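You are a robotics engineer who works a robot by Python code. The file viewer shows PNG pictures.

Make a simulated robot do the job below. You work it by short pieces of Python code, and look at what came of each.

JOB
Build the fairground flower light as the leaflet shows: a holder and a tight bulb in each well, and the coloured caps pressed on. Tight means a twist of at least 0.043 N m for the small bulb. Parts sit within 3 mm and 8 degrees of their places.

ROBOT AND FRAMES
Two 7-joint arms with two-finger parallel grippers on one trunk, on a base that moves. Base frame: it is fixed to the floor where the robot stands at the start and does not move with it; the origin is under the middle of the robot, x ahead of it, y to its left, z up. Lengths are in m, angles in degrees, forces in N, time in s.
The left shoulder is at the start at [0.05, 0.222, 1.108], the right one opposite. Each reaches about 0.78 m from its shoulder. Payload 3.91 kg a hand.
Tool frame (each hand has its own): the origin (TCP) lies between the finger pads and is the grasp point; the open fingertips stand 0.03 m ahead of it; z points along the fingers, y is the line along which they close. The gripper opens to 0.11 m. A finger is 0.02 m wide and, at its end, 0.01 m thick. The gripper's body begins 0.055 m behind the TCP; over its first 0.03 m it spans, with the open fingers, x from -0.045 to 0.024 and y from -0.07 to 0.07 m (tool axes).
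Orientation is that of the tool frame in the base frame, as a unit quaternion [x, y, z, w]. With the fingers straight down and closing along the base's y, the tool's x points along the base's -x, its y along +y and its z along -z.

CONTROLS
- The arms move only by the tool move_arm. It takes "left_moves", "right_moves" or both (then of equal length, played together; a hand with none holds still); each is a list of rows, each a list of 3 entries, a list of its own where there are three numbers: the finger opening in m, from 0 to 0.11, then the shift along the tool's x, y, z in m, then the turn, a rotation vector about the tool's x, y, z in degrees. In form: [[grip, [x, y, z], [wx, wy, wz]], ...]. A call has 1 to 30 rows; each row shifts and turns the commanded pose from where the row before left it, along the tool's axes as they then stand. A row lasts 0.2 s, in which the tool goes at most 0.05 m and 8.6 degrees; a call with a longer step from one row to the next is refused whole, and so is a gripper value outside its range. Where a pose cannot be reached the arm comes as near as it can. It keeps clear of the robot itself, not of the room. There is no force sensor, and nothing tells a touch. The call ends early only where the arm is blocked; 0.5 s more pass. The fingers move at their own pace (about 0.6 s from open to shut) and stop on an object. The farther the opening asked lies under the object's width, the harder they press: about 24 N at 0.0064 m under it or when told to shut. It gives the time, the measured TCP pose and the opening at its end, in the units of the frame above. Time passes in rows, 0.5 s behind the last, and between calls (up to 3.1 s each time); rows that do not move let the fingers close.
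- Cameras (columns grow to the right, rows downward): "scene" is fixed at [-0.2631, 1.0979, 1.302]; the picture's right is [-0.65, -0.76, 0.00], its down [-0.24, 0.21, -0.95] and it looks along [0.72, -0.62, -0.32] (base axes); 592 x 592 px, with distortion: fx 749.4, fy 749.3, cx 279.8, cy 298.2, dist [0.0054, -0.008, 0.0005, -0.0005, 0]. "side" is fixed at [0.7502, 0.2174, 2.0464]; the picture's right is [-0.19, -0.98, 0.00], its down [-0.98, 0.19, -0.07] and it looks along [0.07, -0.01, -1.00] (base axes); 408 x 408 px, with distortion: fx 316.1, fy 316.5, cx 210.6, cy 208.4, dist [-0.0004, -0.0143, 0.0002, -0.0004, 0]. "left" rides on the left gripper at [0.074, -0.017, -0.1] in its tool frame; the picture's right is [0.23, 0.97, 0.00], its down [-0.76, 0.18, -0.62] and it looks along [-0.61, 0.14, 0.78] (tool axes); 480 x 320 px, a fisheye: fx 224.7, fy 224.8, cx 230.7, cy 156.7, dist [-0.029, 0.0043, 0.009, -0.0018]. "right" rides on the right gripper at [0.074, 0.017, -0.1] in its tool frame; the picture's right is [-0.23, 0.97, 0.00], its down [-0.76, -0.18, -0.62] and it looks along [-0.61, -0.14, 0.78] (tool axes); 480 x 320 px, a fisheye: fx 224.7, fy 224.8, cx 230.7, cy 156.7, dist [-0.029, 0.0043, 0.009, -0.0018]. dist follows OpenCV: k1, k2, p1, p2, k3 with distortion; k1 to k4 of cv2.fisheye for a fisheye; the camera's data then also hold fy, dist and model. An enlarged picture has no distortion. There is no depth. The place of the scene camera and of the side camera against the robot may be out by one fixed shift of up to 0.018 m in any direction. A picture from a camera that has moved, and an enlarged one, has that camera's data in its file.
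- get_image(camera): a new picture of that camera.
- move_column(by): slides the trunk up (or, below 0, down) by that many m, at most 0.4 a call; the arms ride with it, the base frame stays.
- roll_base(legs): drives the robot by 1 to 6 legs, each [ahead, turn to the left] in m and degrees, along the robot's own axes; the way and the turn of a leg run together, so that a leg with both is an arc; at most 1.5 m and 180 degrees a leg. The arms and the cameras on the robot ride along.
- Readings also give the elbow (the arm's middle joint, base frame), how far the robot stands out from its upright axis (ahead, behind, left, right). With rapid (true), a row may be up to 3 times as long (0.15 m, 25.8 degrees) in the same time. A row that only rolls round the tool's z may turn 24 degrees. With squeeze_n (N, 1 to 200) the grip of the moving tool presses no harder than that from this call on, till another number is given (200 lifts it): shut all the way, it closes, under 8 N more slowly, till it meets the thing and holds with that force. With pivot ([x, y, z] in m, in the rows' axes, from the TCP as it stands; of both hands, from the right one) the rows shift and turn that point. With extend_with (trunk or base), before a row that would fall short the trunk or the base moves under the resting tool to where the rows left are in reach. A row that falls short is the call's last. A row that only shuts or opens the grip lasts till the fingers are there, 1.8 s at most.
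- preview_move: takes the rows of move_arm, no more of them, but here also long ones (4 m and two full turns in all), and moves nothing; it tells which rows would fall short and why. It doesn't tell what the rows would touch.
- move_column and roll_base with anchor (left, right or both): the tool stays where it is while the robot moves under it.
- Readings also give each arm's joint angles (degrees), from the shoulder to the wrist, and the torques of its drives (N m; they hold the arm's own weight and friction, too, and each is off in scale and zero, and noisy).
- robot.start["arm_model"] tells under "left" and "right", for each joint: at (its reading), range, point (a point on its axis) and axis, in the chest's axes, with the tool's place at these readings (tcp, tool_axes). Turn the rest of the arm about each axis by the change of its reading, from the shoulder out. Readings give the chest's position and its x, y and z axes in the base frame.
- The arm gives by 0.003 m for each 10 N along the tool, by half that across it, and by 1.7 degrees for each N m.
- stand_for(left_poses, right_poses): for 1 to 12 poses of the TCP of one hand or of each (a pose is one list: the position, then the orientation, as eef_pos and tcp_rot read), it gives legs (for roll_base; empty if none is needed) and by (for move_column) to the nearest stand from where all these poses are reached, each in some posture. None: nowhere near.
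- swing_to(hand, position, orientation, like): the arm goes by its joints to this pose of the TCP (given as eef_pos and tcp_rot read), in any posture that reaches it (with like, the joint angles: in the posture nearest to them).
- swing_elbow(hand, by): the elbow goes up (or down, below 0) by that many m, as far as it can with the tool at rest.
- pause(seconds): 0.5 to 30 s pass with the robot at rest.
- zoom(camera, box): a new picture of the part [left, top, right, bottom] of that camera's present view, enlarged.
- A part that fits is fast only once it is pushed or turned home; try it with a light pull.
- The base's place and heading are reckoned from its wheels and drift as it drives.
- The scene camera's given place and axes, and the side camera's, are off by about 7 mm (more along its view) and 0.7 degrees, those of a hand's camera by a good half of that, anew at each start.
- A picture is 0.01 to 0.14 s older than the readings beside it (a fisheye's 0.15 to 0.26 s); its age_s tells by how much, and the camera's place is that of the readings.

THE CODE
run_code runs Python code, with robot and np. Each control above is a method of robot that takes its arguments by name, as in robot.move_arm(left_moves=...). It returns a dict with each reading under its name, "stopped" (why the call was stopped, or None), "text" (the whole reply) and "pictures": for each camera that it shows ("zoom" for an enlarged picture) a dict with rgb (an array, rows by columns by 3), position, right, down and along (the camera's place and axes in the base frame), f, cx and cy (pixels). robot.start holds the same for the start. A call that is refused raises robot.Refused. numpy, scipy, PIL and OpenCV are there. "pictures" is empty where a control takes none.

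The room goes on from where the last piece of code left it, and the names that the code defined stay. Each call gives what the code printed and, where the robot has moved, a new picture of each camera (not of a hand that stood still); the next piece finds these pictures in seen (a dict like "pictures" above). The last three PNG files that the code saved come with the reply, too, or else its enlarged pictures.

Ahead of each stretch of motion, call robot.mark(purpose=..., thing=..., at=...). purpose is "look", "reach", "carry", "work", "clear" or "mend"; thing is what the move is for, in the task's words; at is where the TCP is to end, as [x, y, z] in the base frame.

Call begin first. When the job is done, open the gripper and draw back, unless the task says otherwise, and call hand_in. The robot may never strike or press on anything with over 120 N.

Request:
begin()

```text
The code runs in /workdir/runs/start0.
time_s: 0.0
left_eef_pos: [0.3422, 0.4155, 1.0293]
left_tcp_rot: [-0.001, 1.0, 0.001, 0.0]
left_width: 0.11
left_joint angles: [2.3, 112.3, 3.5, 110.3, 112.9, -87.6, 20.2]
left_joint torques: [5.92, 9.69, 5.56, -1.77, -0.02, 0.02, -0.04]
left_elbow: [0.0656, 0.4952, 1.2219]
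right_eef_pos: [0.4019, 0.0352, 1.0144]
right_tcp_rot: [0.0, 1.0, 0.0, 0.0]
right_width: 0.1099
right_joint angles: [94.7, 7.2, -77.6, 88.8, 94.6, -103.1, 82.6]
right_joint torques: [14.75, -0.17, 6.27, -0.57, 0.11, 0.05, 0.01]
right_elbow: [0.3457, -0.2405, 1.137]
trunk travel left (down, up): [-0.35, 0.132]
robot x, y, heading: [-0.0027, -0.0029, 0.0]
stands out: [0.447, 0.293, 0.566, 0.298]
chest position: [0.0, 0.0002, 1.1077]
chest axes: [[1.0, 0.0, 0.0], [0.0, 1.0, 0.0], [0.0, 0.0, 1.0]]
at 0 s; pictures: scene, right, left, side
```

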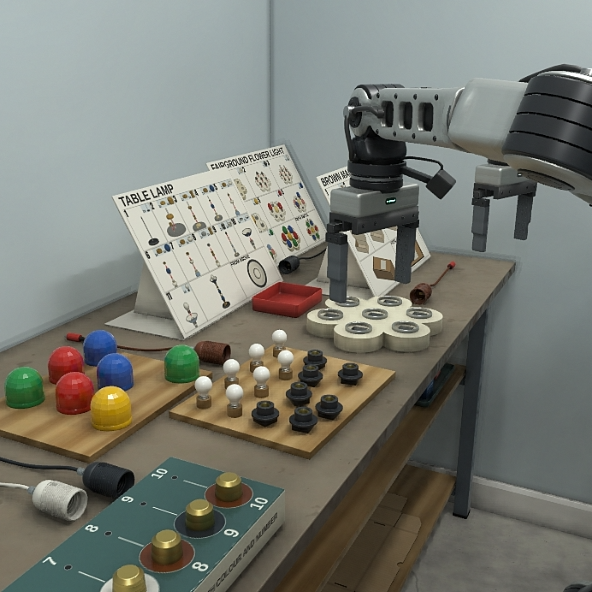

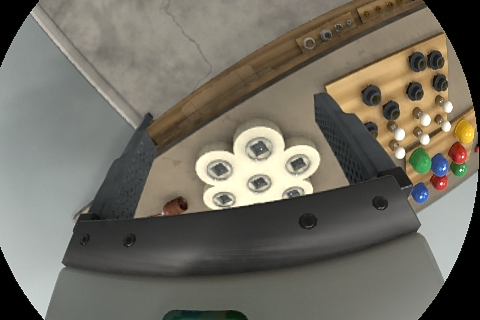

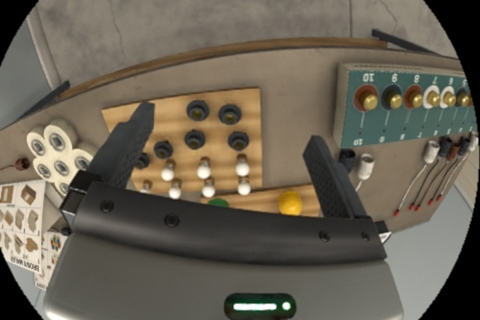

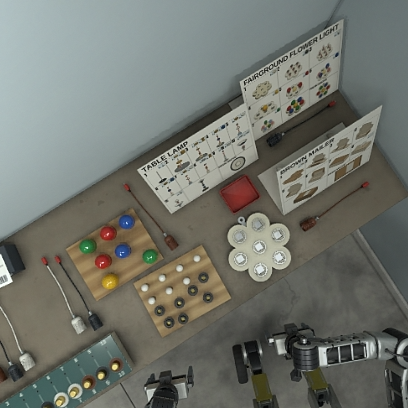

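```python
import numpy as np, cv2
from PIL import Image
print(robot.start.keys())
for k,v in robot.start['pictures'].items():
    print(k,{a:(b if a!='rgb' else b.shape) for a,b in v.items()})
print(robot.start['arm_model'])
def save(p,name):
    Image.fromarray(p['rgb'] if isinstance(p,dict) else p).save(name)
r=robot.zoom(camera='side',box=[235,15,355,145]); print(r['text']); z=r['pictures']['zoom']; print(z['rgb'].shape); save(z,'a.png')
r=robot.zoom(camera='scene',box=[205,135,335,265]); z=r['pictures']['zoom']; save(z,'b.png')
```

```text
dict_keys(['stopped', 'text', 'time_s', 'left_eef_pos', 'left_tcp_rot', 'left_width', 'left_joint angles', 'left_joint torques', 'left_elbow', 'right_eef_pos', 'right_tcp_rot', 'right_width', 'right_joint angles', 'right_joint torques', 'right_elbow', 'trunk travel left (down, up)', 'robot x, y, heading', 'stands out', 'chest position', 'chest axes', 'pictures', 'arm_model'])
scene {'position': array([-0.2631,  1.0979,  1.302 ]), 'right': array([-0.6517, -0.7584,  0.    ]), 'down': array([-0.2402,  0.2064, -0.9485]), 'along': array([ 0.7194, -0.6182, -0.3167]), 'f': 749.4, 'cx': 279.8, 'cy': 298.2, 'fy': 749.3, 'dist': array([ 0.0054, -0.008 ,  0.0005, -0.0005,  0.    ]), 'model': 'radial', 'age_s': 0.073, 'rgb': (592, 592, 3)}
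right {'position': array([0.3285, 0.0532, 1.1141]), 'right': array([ 2.274e-01,  9.738e-01, -3.000e-04]), 'down': array([ 0.7615, -0.1776,  0.6234]), 'along': array([ 0.607 , -0.142 , -0.7819]), 'f': 224.7, 'cx': 230.7, 'cy': 156.7, 'fy': 224.8, 'dist': array([-0.029 ,  0.0043,  0.009 , -0.0018]), 'model': 'fisheye', 'age_s': 0.257, 'rgb': (320, 480, 3)}
left {'position': array([0.2682, 0.3974, 1.1285]), 'right': array([-2.268e-01,  9.739e-01,  7.000e-04]), 'down': array([0.7613, 0.1769, 0.6238]), 'along': array([ 0.6074,  0.142 , -0.7816]), 'f': 224.7, 'cx': 230.7, 'cy': 156.7, 'fy': 224.8, 'dist': array([-0.029 ,  0.0043,  0.009 , -0.0018]), 'model': 'fisheye', 'age_s': 0.254, 'rgb': (320, 480, 3)}
side {'position': array([0.7502, 0.2174, 2.0464]), 'right': array([-0.1885, -0.9821,  0.    ]), 'down': array([-0.9794,  0.1879, -0.0745]), 'along': array([ 0.0732, -0.014 , -0.9972]), 'f': 316.1, 'cx': 210.6, 'cy': 208.4, 'fy': 316.5, 'dist': array([-0.0004, -0.0143,  0.0002, -0.0004,  0.    ]), 'model': 'radial', 'age_s': 0.109, 'rgb': (408, 408, 3)}
{'left': {'at': [2.3, 112.33, 3.53, 110.31, 112.92, -87.6, 20.18], 'range': [[-66.0, 170.0], [-23.0, 147.0], [-147.0, 147.0], [2.0, 144.0], [-164.0, 164.0], [-115.0, 115.0], [-172.0, 172.0]], 'point': [[0.05, 0.1578, 0.0], [0.05, 0.2222, 0.0], [0.0486, 0.3048, 0.0339], [0.0654, 0.4971, 0.1149], [0.1585, 0.4826, 0.1189], [0.3423, 0.4154, 0.1109], [0.3423, 0.4154, 0.0559]], 'axis': [[0.0, -1.0, 0.0], [0.9992, 0.0, 0.0401], [0.0152, -0.925, -0.3796], [0.0985, 0.3792, -0.92], [-0.9384, 0.3431, 0.0409], [-0.3434, -0.9392, -0.0005], [-0.0011, -0.0001, 1.0]], 'slides': [False, False, False, False, False, False, False], 'tcp': [0.3425, 0.4155, -0.0791], 'tool_axes': [[-1.0, -0.0017, -0.0011], [-0.0017, 1.0, 0.0001], [0.0011, 0.0001, -1.0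]]}, 'right': {'at': [94.74, 7.25, -77.56, 88.84, 94.57, -103.09, 82.63], 'range': [[-66.0, 170.0], [-23.0, 147.0], [-147.0, 147.0], [2.0, 144.0], [-164.0, 164.0], [-115.0, 115.0], [-172.0, 172.0]], 'point': [[0.05, -0.1578, 0.0], [0.05, -0.2222, 0.0], [0.1383, -0.2335, 0.0073], [0.3463, -0.2404, 0.0289], [0.3776, -0.1543, 0.0513], [0.4021, 0.0349, 0.0957], [0.402, 0.0349, 0.0407]], 'axis': [[0.0, -1.0, 0.0], [0.0826, 0.0, -0.9966], [0.9886, -0.1262, 0.0819], [-0.1077, -0.2137, 0.9709], [0.1251, 0.966, 0.2265], [0.9917, -0.1283, -0.0002], [-0.0002, 0.0, -1.0]], 'slides': [False, False, False, False, False, False, False], 'tcp': [0.402, 0.0349, -0.0943], 'tool_axes': [[-1.0, 0.0002, 0.0002], [0.0002, 1.0, 0.0], [-0.0002, 0.0, -1.0]]}}
3.12 times; it has an f, cx and cy of its own
(408, 408, 3)
at 0 s; pictures: a.png, b.png
```

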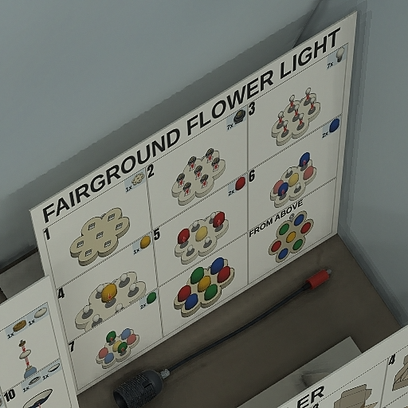

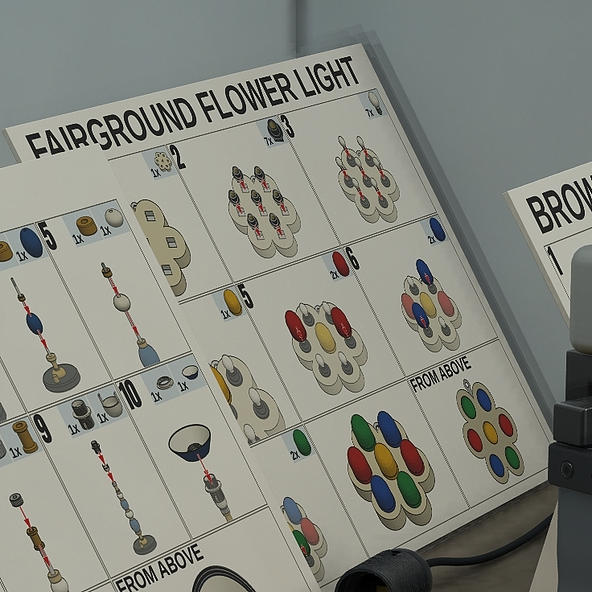

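```python
def Z(cam,box,name,scale=1):
    r=robot.zoom(camera=cam,box=box); z=r['pictures']['zoom']
    im=z['rgb']
    if scale!=1: im=cv2.resize(im,None,fx=scale,fy=scale,interpolation=cv2.INTER_CUBIC)
    Image.fromarray(im).save(name); return z
Z('scene',[270,205,330,265],'a.png',1.5)
Z('scene',[240,150,310,220],'b.png',1.5)
Z('side',[290,60,345,115],'c.png',2)
```

```text
at 0 s; pictures: a.png, b.png, c.png
```

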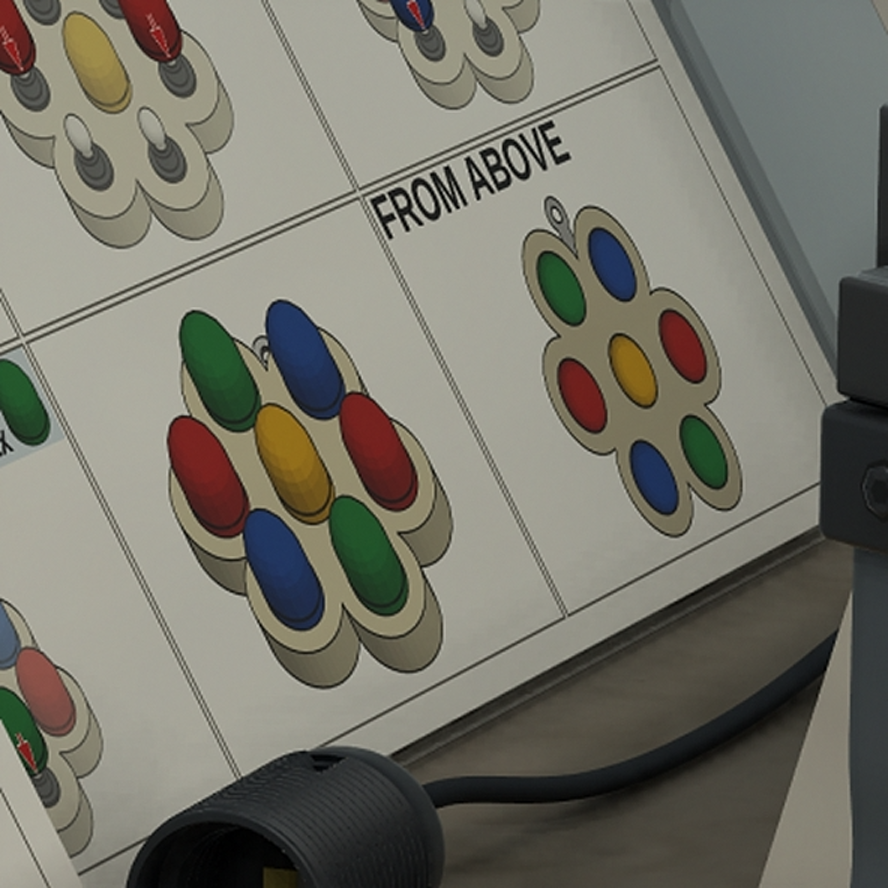

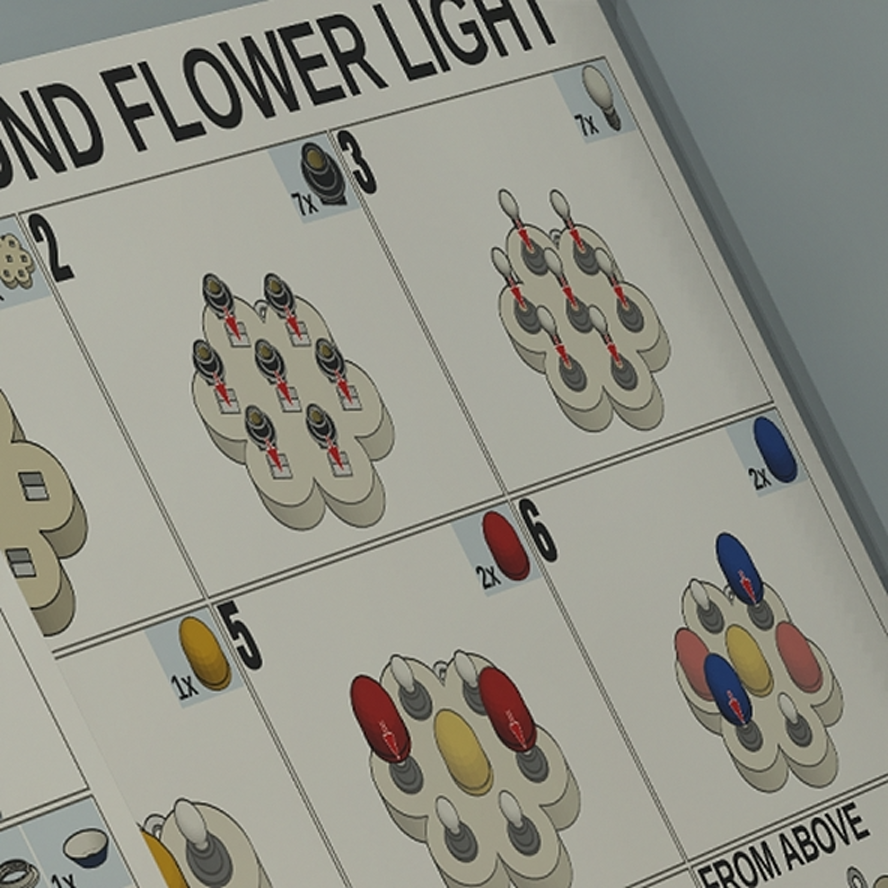

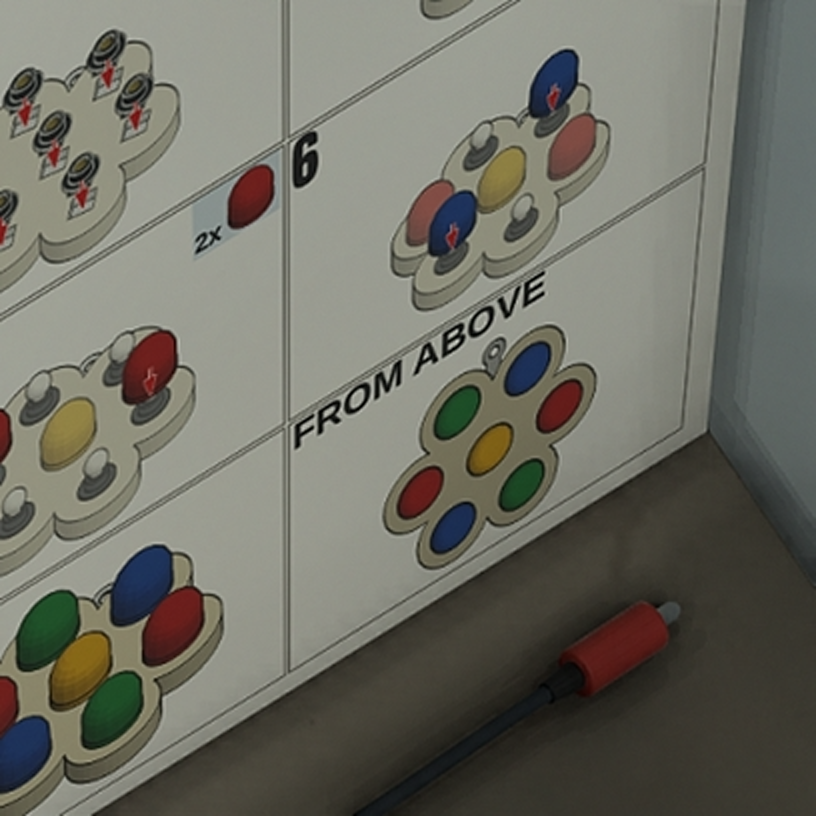

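```python
Z('scene',[295,250,455,410],'a.png',1.5)
Z('scene',[180,305,380,505],'b.png',1.5)
Z('side',[220,205,300,285],'c.png',2)
```

```text
at 0 s; pictures: a.png, b.png, c.png
```

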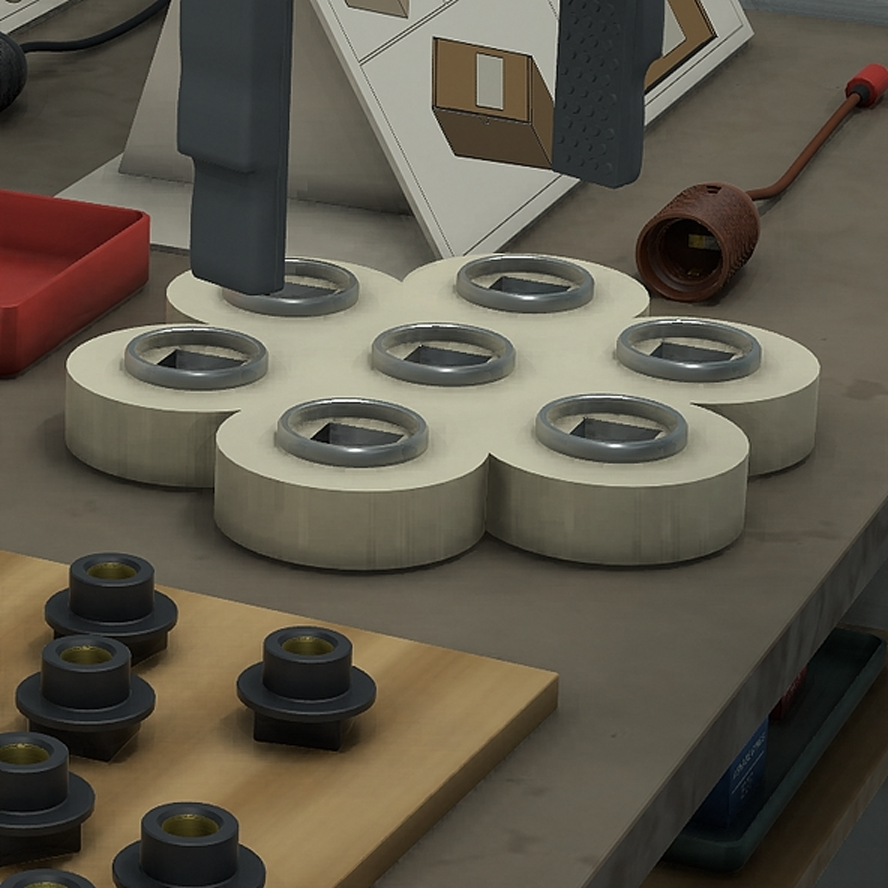

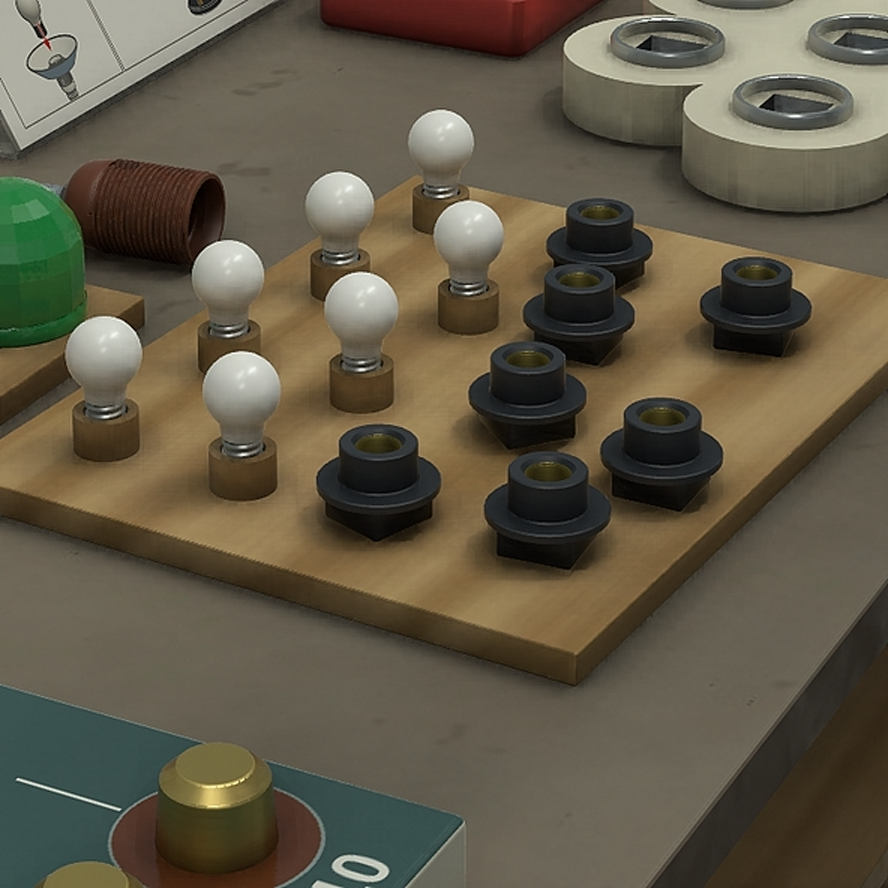

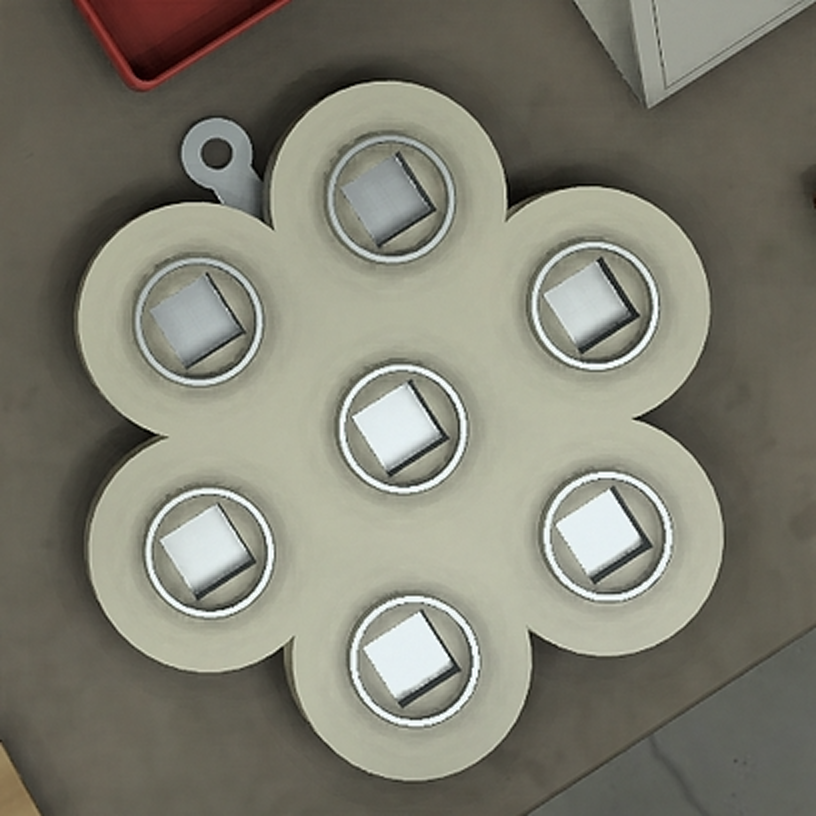

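```python
Z('side',[130,240,235,345],'a.png',2)
Z('side',[60,200,170,310],'b.png',2)
Z('scene',[0,290,210,500],'c.png',1.5)
```

```text
at 0 s; pictures: a.png, b.png, c.png
```

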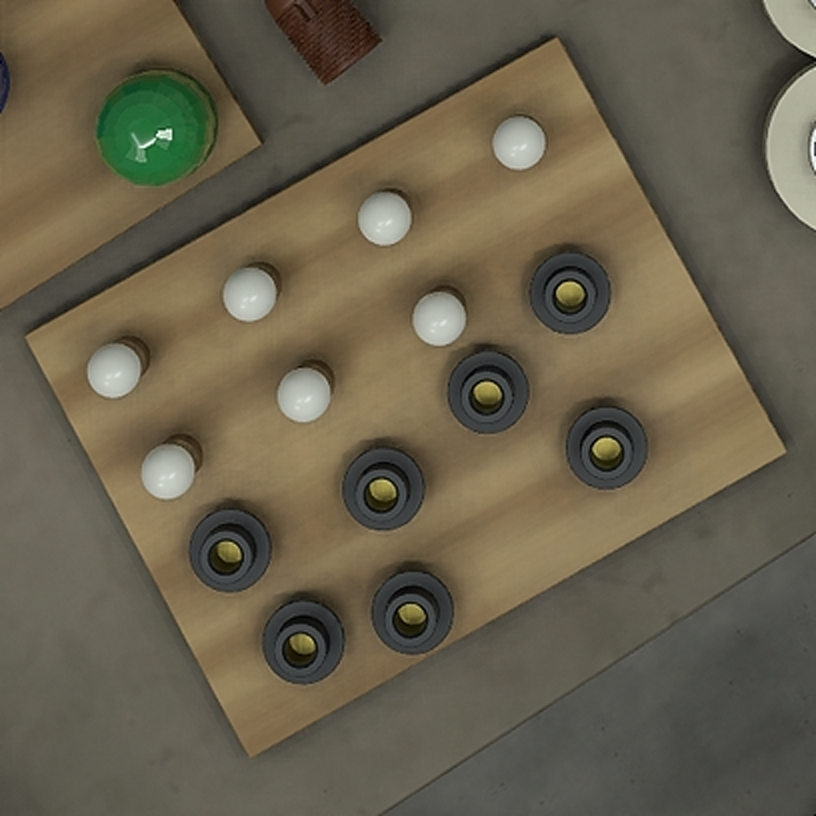

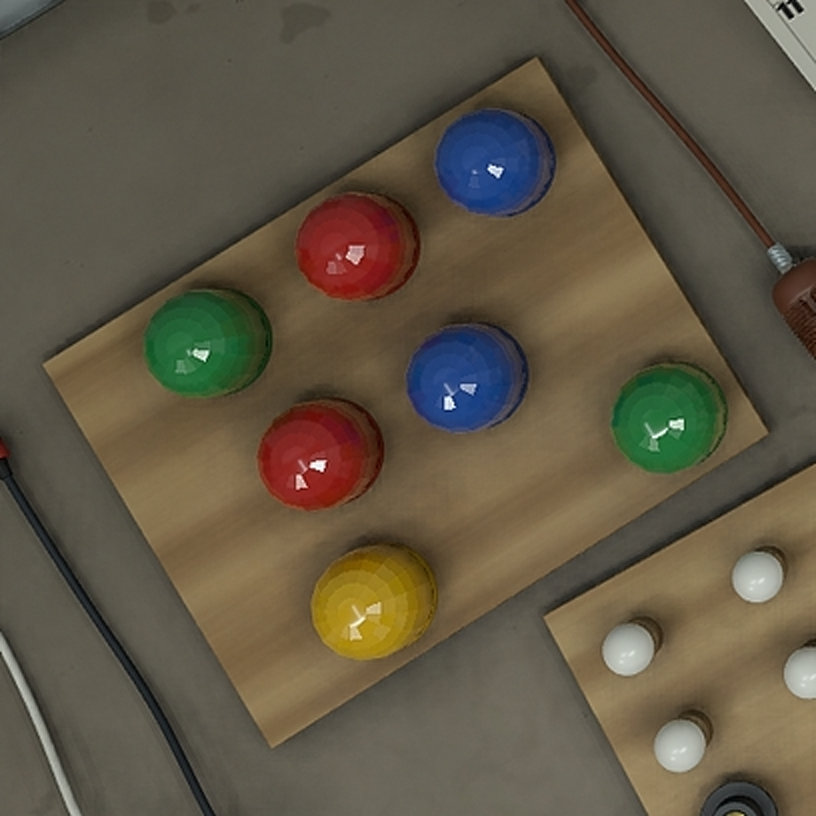

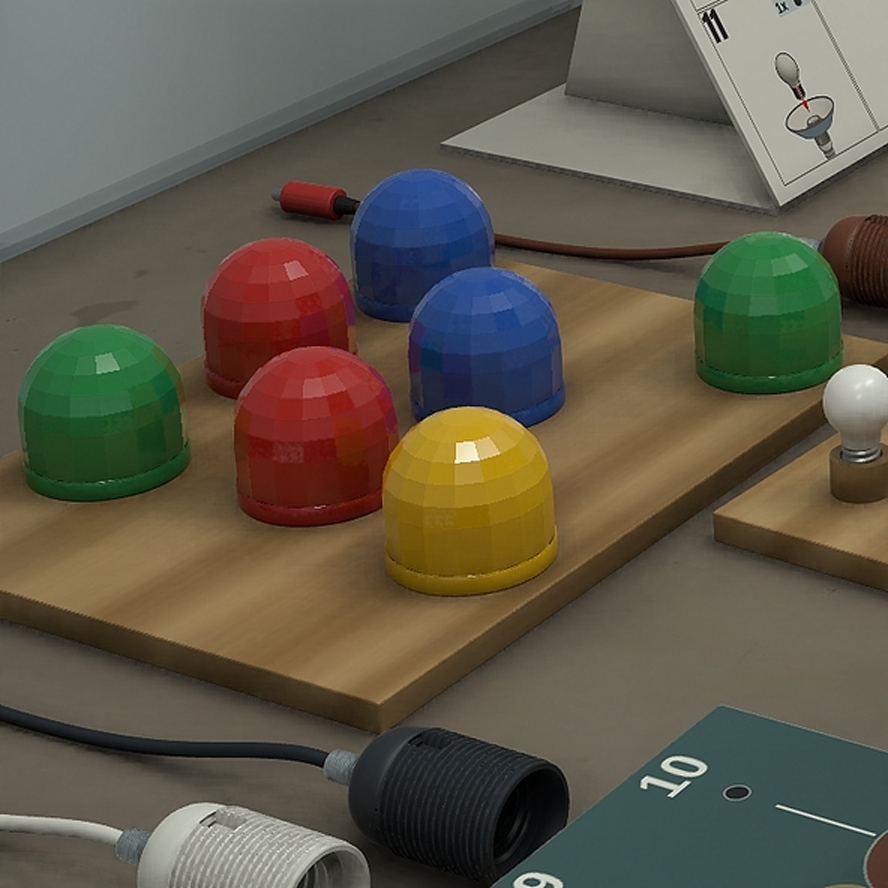

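```python
Z('scene',[245,360,345,460],'a.png',1.5)
Z('scene',[185,330,285,430],'b.png',1.5)
Z('scene',[280,320,380,420],'c.png',1.5)
```

```text
at 0 s; pictures: a.png, b.png, c.png
```

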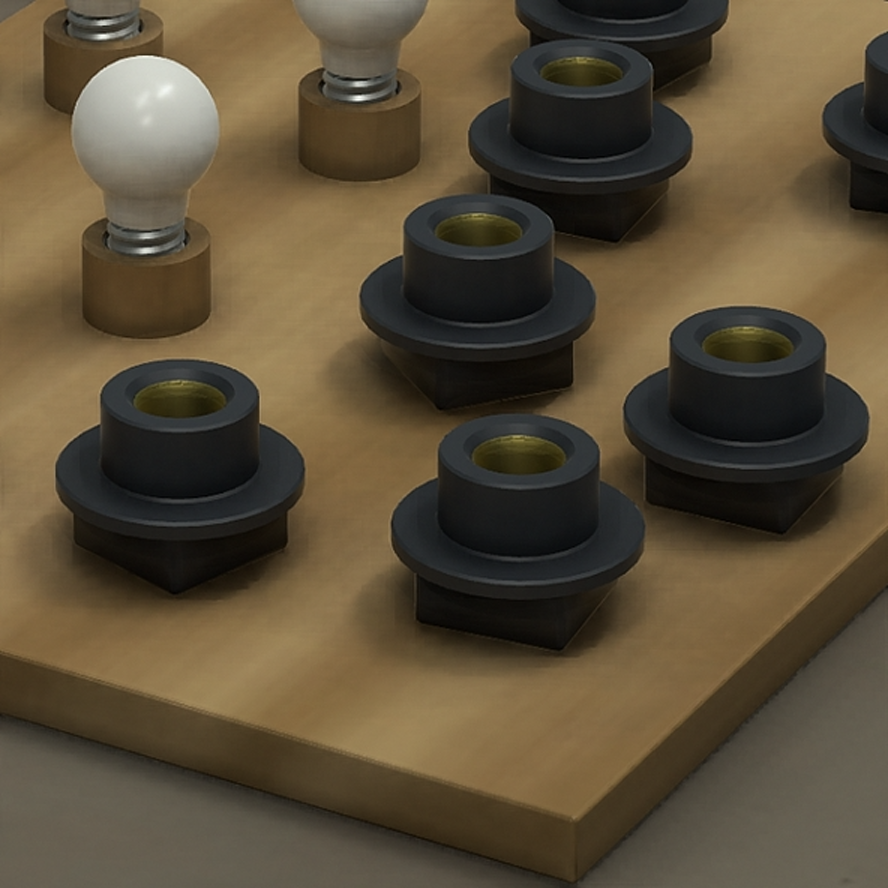

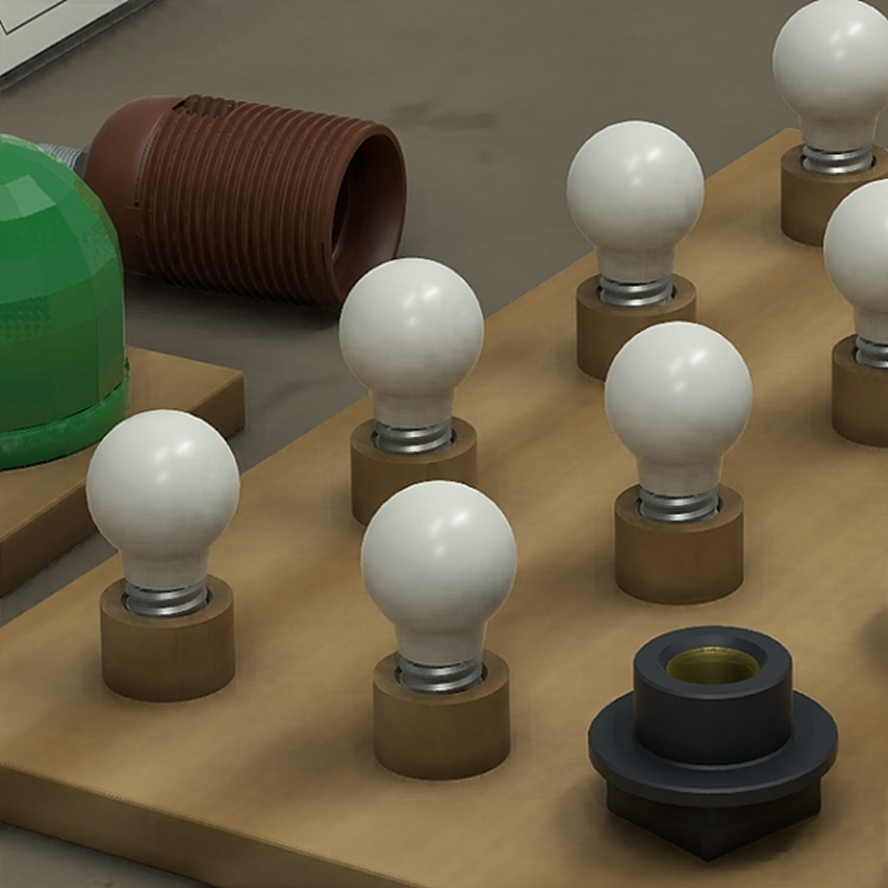

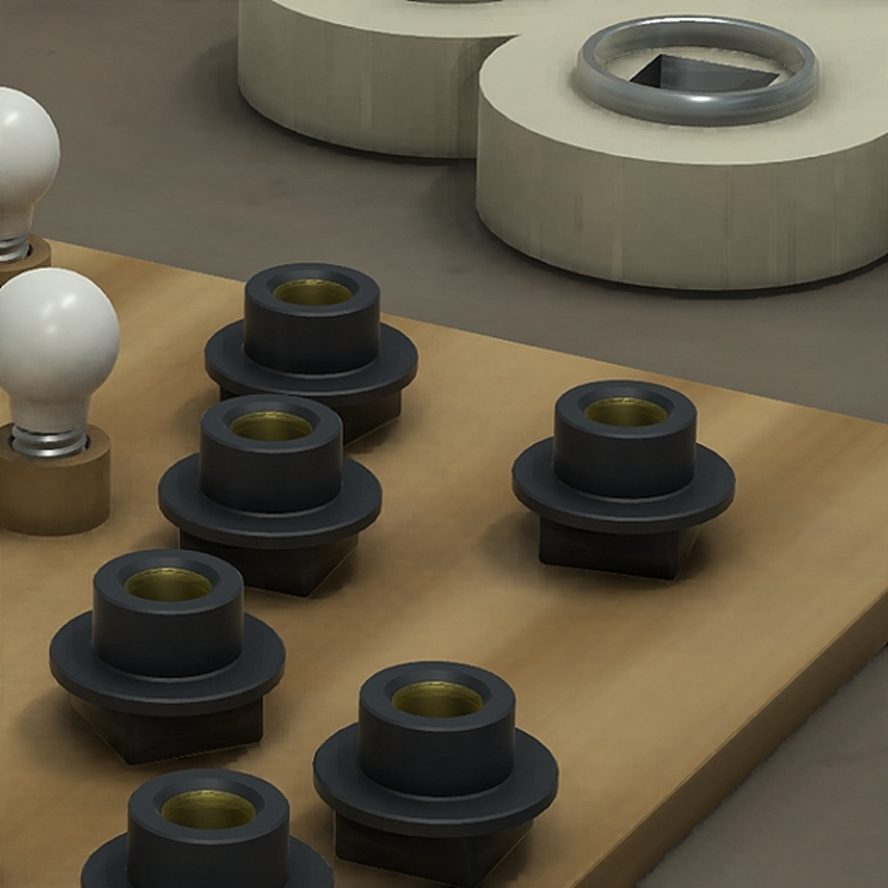

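```python
z=Z('scene',[280,320,378,418],'c.png',1)
print({a:(b if a!='rgb' else b.shape) for a,b in z.items()})
z=Z('right',[180,110,340,217],'a.png',2)
print({a:(b if a!='rgb' else b.shape) for a,b in z.items()})
z=Z('left',[110,80,290,200],'b.png',2)
print({a:(b if a!='rgb' else b.shape) for a,b in z.items()})
z=Z('right',[340,30,480,210],'c.png',2)
print({a:(b if a!='rgb' else b.shape) for a,b in z.items()})
```

```text
{'position': array([-0.2631,  1.0979,  1.302 ]), 'right': array([-0.6517, -0.7584,  0.    ]), 'down': array([-0.2402,  0.2064, -0.9485]), 'along': array([ 0.7194, -0.6182, -0.3167]), 'f': 4523.1, 'cx': -1.1, 'cy': -131.4, 'age_s': 0.073, 'rgb': (592, 592, 3)}
{'position': array([0.3285, 0.0532, 1.1141]), 'right': array([ 2.274e-01,  9.738e-01, -3.000e-04]), 'down': array([ 0.7615, -0.1776,  0.6234]), 'along': array([ 0.607 , -0.142 , -0.7819]), 'f': 611.2, 'cx': 144.2, 'cy': 218.1, 'age_s': 0.257, 'rgb': (480, 480, 3)}
{'position': array([0.2682, 0.3974, 1.1285]), 'right': array([-2.268e-01,  9.739e-01,  7.000e-04]), 'down': array([0.7613, 0.1769, 0.6238]), 'along': array([ 0.6074,  0.142 , -0.7816]), 'f': 523.9, 'cx': 331.3, 'cy': 287.7, 'age_s': 0.254, 'rgb': (480, 480, 3)}
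{'position': array([0.3285, 0.0532, 1.1141]), 'right': array([ 2.274e-01,  9.738e-01, -3.000e-04]), 'down': array([ 0.7615, -0.1776,  0.6234]), 'along': array([ 0.607 , -0.142 , -0.7819]), 'f': 111.9, 'cx': 239.8, 'cy': 239.8, 'age_s': 0.257, 'rgb': (480, 480, 3)}
at 0 s; pictures: a.png, b.png, c.png
```

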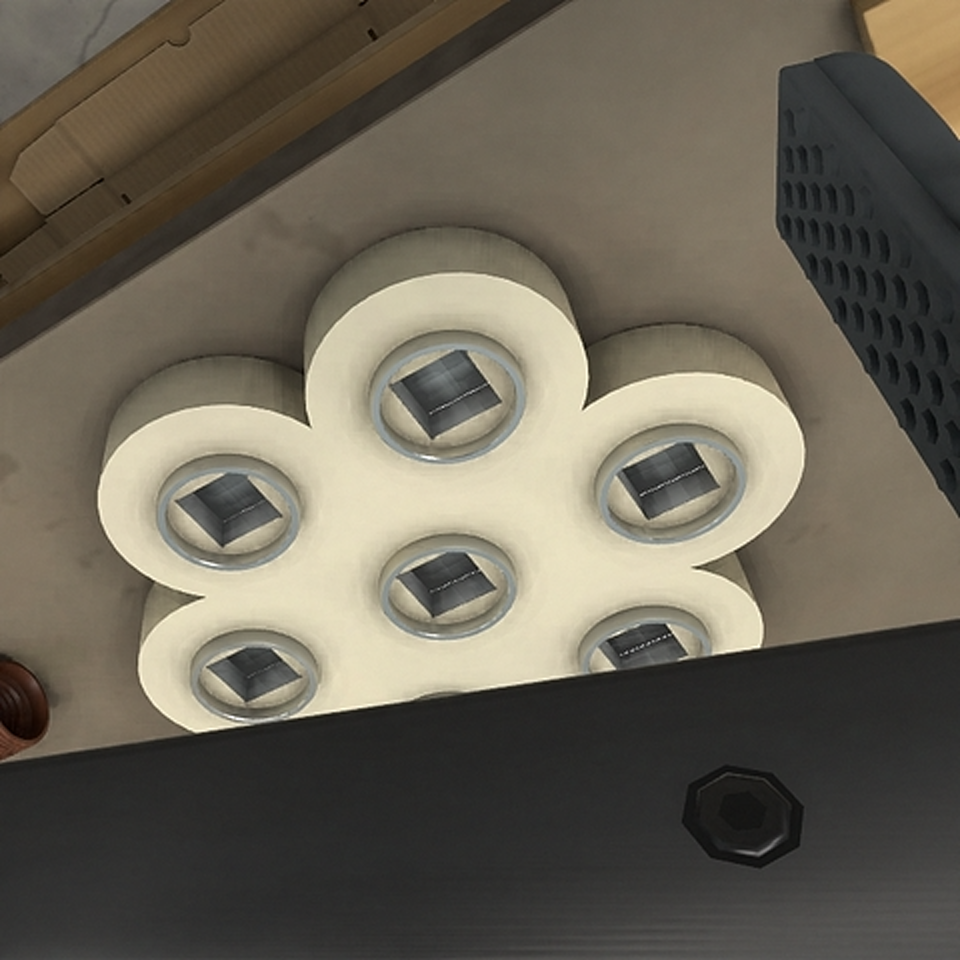

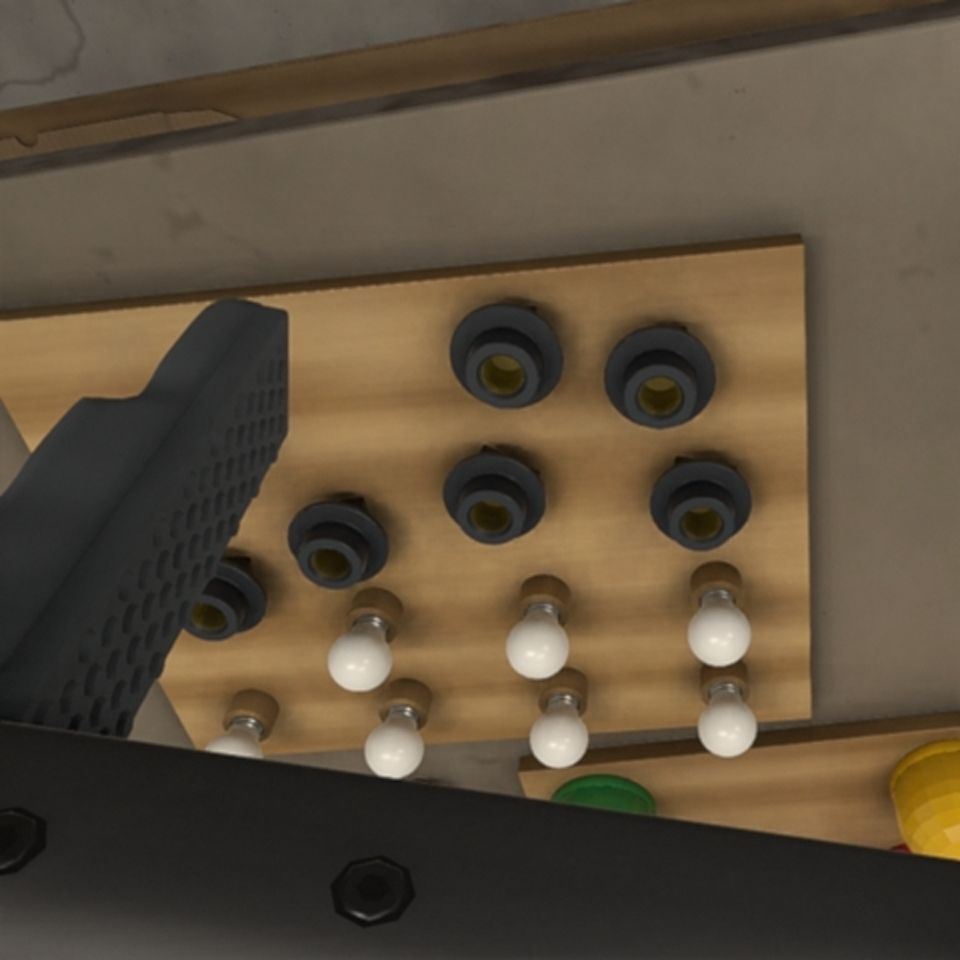

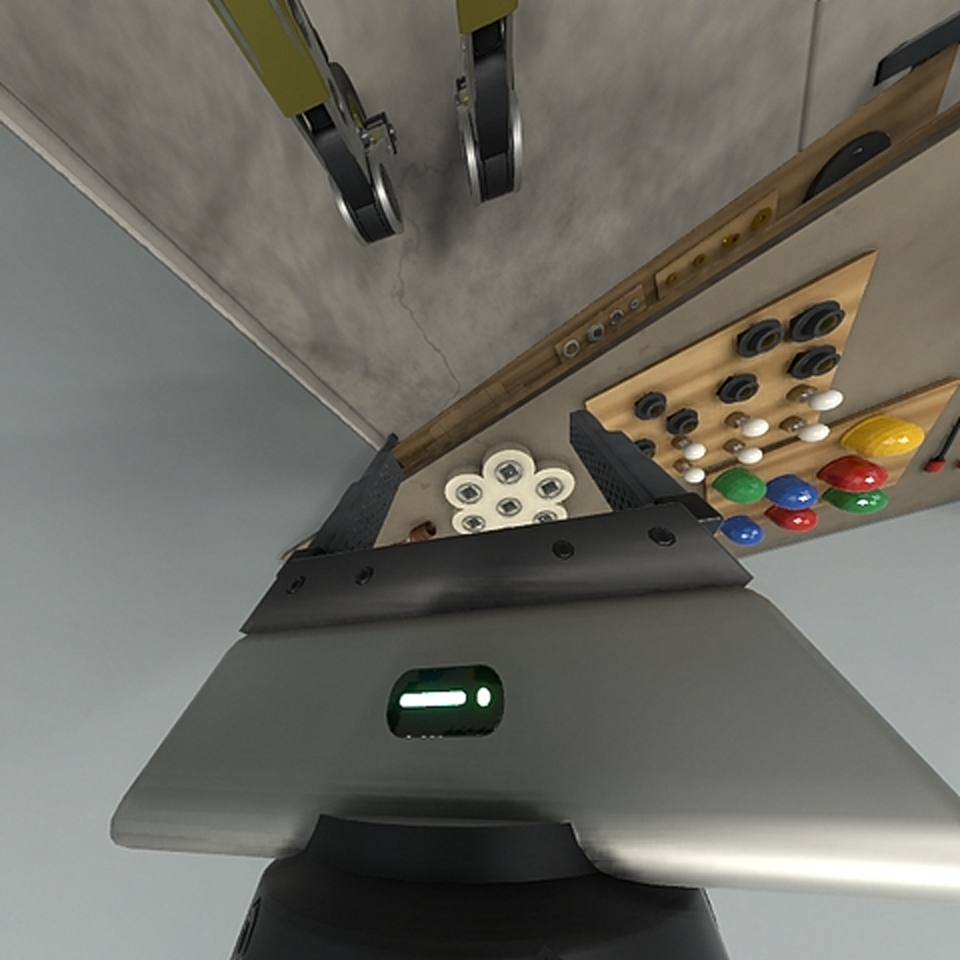

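```python
from scipy.spatial.transform import Rotation as Rot
from scipy.optimize import least_squares
import pickle
def Rc(p):
    M=np.array([p['right'],p['down'],p['along']],float)
    u,s,vt=np.linalg.svd(M); return u@vt
def proj(p,X):
    X=np.atleast_2d(np.array(X,float)); c=(X-p['position'])@Rc(p).T
    m=p.get('model')
    if m is None:
        return np.c_[p['f']*c[:,0]/c[:,2]+p['cx'],p['f']*c[:,1]/c[:,2]+p['cy']]
    K=np.array([[p['f'],0,p['cx']],[0,p['fy'],p['cy']],[0,0,1]])
    if m=='fisheye':
        r=np.hypot(c[:,0],c[:,1]); th=np.arctan2(r,c[:,2]); d=p['dist']
        td=th*(1+d[0]*th**2+d[1]*th**4+d[2]*th**6+d[3]*th**8); r=np.maximum(r,1e-12)
        return np.c_[p['f']*td*c[:,0]/r+p['cx'],p['fy']*td*c[:,1]/r+p['cy']]
    return cv2.projectPoints(c,np.zeros(3),np.zeros(3),K,np.array(p['dist'],float))[0][:,0]
def ray(p,uv):
    uv=np.atleast_2d(np.array(uv,float)); m=p.get('model')
    if m is None: n=np.c_[(uv[:,0]-p['cx'])/p['f'],(uv[:,1]-p['cy'])/p['f']]
    else:
        K=np.array([[p['f'],0,p['cx']],[0,p['fy'],p['cy']],[0,0,1]])
        n=(cv2.fisheye.undistortPoints(uv[None],K,np.array(p['dist'],float))[0] if m=='fisheye' else cv2.undistortPoints(uv[:,None],K,np.array(p['dist'],float))[:,0])
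    d=np.c_[n,np.ones(len(n))]@Rc(p); return d/np.linalg.norm(d,axis=1)[:,None]
def onz(p,uv,z):
    d=ray(p,uv); t=(z-p['position'][2])/d[:,2]; return p['position']+t[:,None]*d
def tri(obs):
    A=np.zeros((3,3));b=np.zeros(3)
    for p,uv in obs:
        d=ray(p,uv)[0]; M=np.eye(3)-np.outer(d,d); A+=M; b+=M@p['position']
    X=np.linalg.solve(A,b)
    return X,[round(float(np.linalg.norm(np.cross(X-p['position'],ray(p,uv)[0])))*1000,1) for p,uv in obs]
def zoom(cam,box): return robot.zoom(camera=cam,box=[int(b) for b in box])['pictures']['zoom']
np.set_printoptions(precision=4,suppress=True,linewidth=160)
P0={}
P0['sc_base']=zoom('scene',[295,250,455,410]); P0['sc_tray']=zoom('scene',[180,305,380,505]); P0['sc_caps']=zoom('scene',[0,290,210,500])
P0['sd_base']=zoom('side',[220,205,300,285]); P0['sd_tray']=zoom('side',[130,240,235,345]); P0['sd_caps']=zoom('side',[60,200,170,310])
P0['r_base']=zoom('right',[180,110,340,217]); P0['l_tray']=zoom('left',[110,80,290,200])
def u(x,y,s): return [(x+.5)/s-.5,(y+.5)/s-.5]
# wells
W={'C':((443,350),(403,428),(448,590)),'near':((688,343),(415,661),(447,402)),'nl':((611,422),(210,552),(672,488)),'fl':((352,425),(199,321),(645,655)),'nr':((525,278),(608,536),(228,517))}
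for k,(a,b,c) in W.items():
    print(k,tri([(P0['sc_base'],u(*a,1.5)),(P0['sd_base'],u(*b,2))]),tri([(P0['sc_base'],u(*a,1.5)),(P0['sd_base'],u(*b,2)),(P0['r_base'],u(*c,2))]))
B=[((104,354),(114,370),(727,727)),((241,389),(167,471),(719,634)),((228,276),(249,293),(559,738)),((361,307),(303,394),(537,647)),((340,205),(384,218),(394,749)),((468,234),(438,319),(359,659))]
for a,b,c in B:
    print(tri([(P0['sc_tray'],u(*a,1.5)),(P0['sd_tray'],u(*b,2))]),tri([(P0['sc_tray'],u(*a,1.5)),(P0['sd_tray'],u(*b,2)),(P0['l_tray'],u(*c,2))]))
```

```text
C (array([0.6629, 0.0466, 0.8089]), [7.1, 7.1]) (array([0.662 , 0.0416, 0.8022]), [11.8, 4.8, 8.2])
near (array([0.5688, 0.0527, 0.8362]), [8.0, 8.0]) (array([0.5637, 0.0509, 0.8279]), [10.4, 11.5, 12.1])
nl (array([0.5985, 0.0986, 0.8092]), [36.3, 36.3]) (array([0.5985, 0.1057, 0.8175]), [40.4, 33.1, 9.9])
fl (array([0.6977, 0.0937, 0.7803]), [19.5, 19.5]) (array([0.699 , 0.0993, 0.7923]), [25.6, 15.8, 12.5])
nr (array([0.6306, 0.0034, 0.8401]), [33.1, 33.1]) (array([ 0.622 , -0.0132,  0.8181]), [50.8, 21.0, 32.7])
(array([0.5928, 0.5087, 0.8189]), [4.6, 4.6]) (array([0.5927, 0.506 , 0.815 ]), [7.7, 3.1, 6.1])
(array([0.5398, 0.491 , 0.8197]), [4.2, 4.2]) (array([0.5396, 0.4882, 0.8162]), [7.2, 2.9, 6.1])
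(array([0.6173, 0.4369, 0.8192]), [4.8, 4.8]) (array([0.6165, 0.4347, 0.8153]), [7.9, 2.7, 5.8])
(array([0.5642, 0.4191, 0.8201]), [4.5, 4.5]) (array([0.5632, 0.4168, 0.8168]), [7.5, 2.5, 5.6])
(array([0.6412, 0.3651, 0.82  ]), [5.3, 5.3]) (array([0.64  , 0.3635, 0.816 ]), [8.3, 3.2, 5.6])
(array([0.588 , 0.3477, 0.8206]), [5.2, 5.2]) (array([0.5865, 0.346 , 0.8172]), [8.0, 3.0, 5.4])
at 0 s; pictures: 025_zoom.png, 026_zoom.png, 027_zoom.png
```

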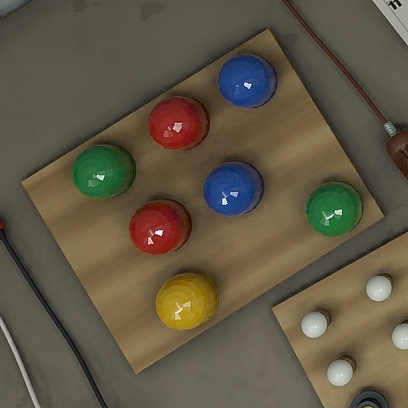

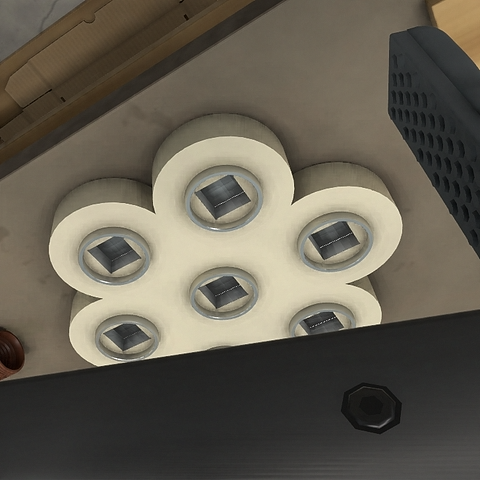

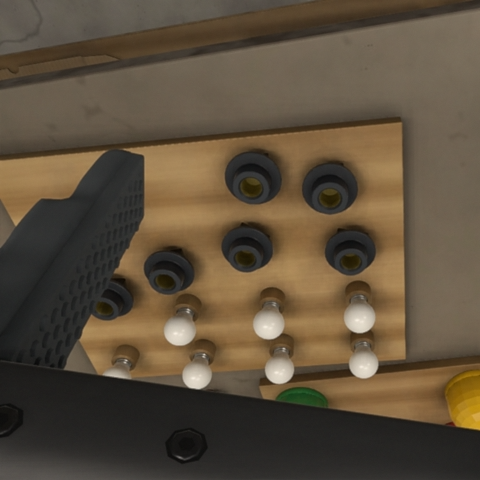

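```python
Z('side',[130,200,408,408],'a.png',2)
Z('scene',[280,280,592,592],'b.png',1.5)
Z('left',[0,0,480,320],'c.png',2)
S=robot.start['pictures']
print(onz(S['side'],[[250,360],[300,345],[240,350],[260,345]],0.08))
print(onz(S['side'],[[407,198],[300,267],[140,368],[60,408]],0.77))
```

```text
[[-0.049   0.1288  0.08  ]
 [-0.0202 -0.1857  0.08  ]
 [ 0.0199  0.1766  0.08  ]
 [ 0.0258  0.0521  0.08  ]]
[[ 0.7349 -0.5939  0.77  ]
 [ 0.5463 -0.1072  0.77  ]
 [ 0.2827  0.5878  0.77  ]
 [ 0.1912  0.9204  0.77  ]]
at 0 s; pictures: a.png, b.png, c.png
```

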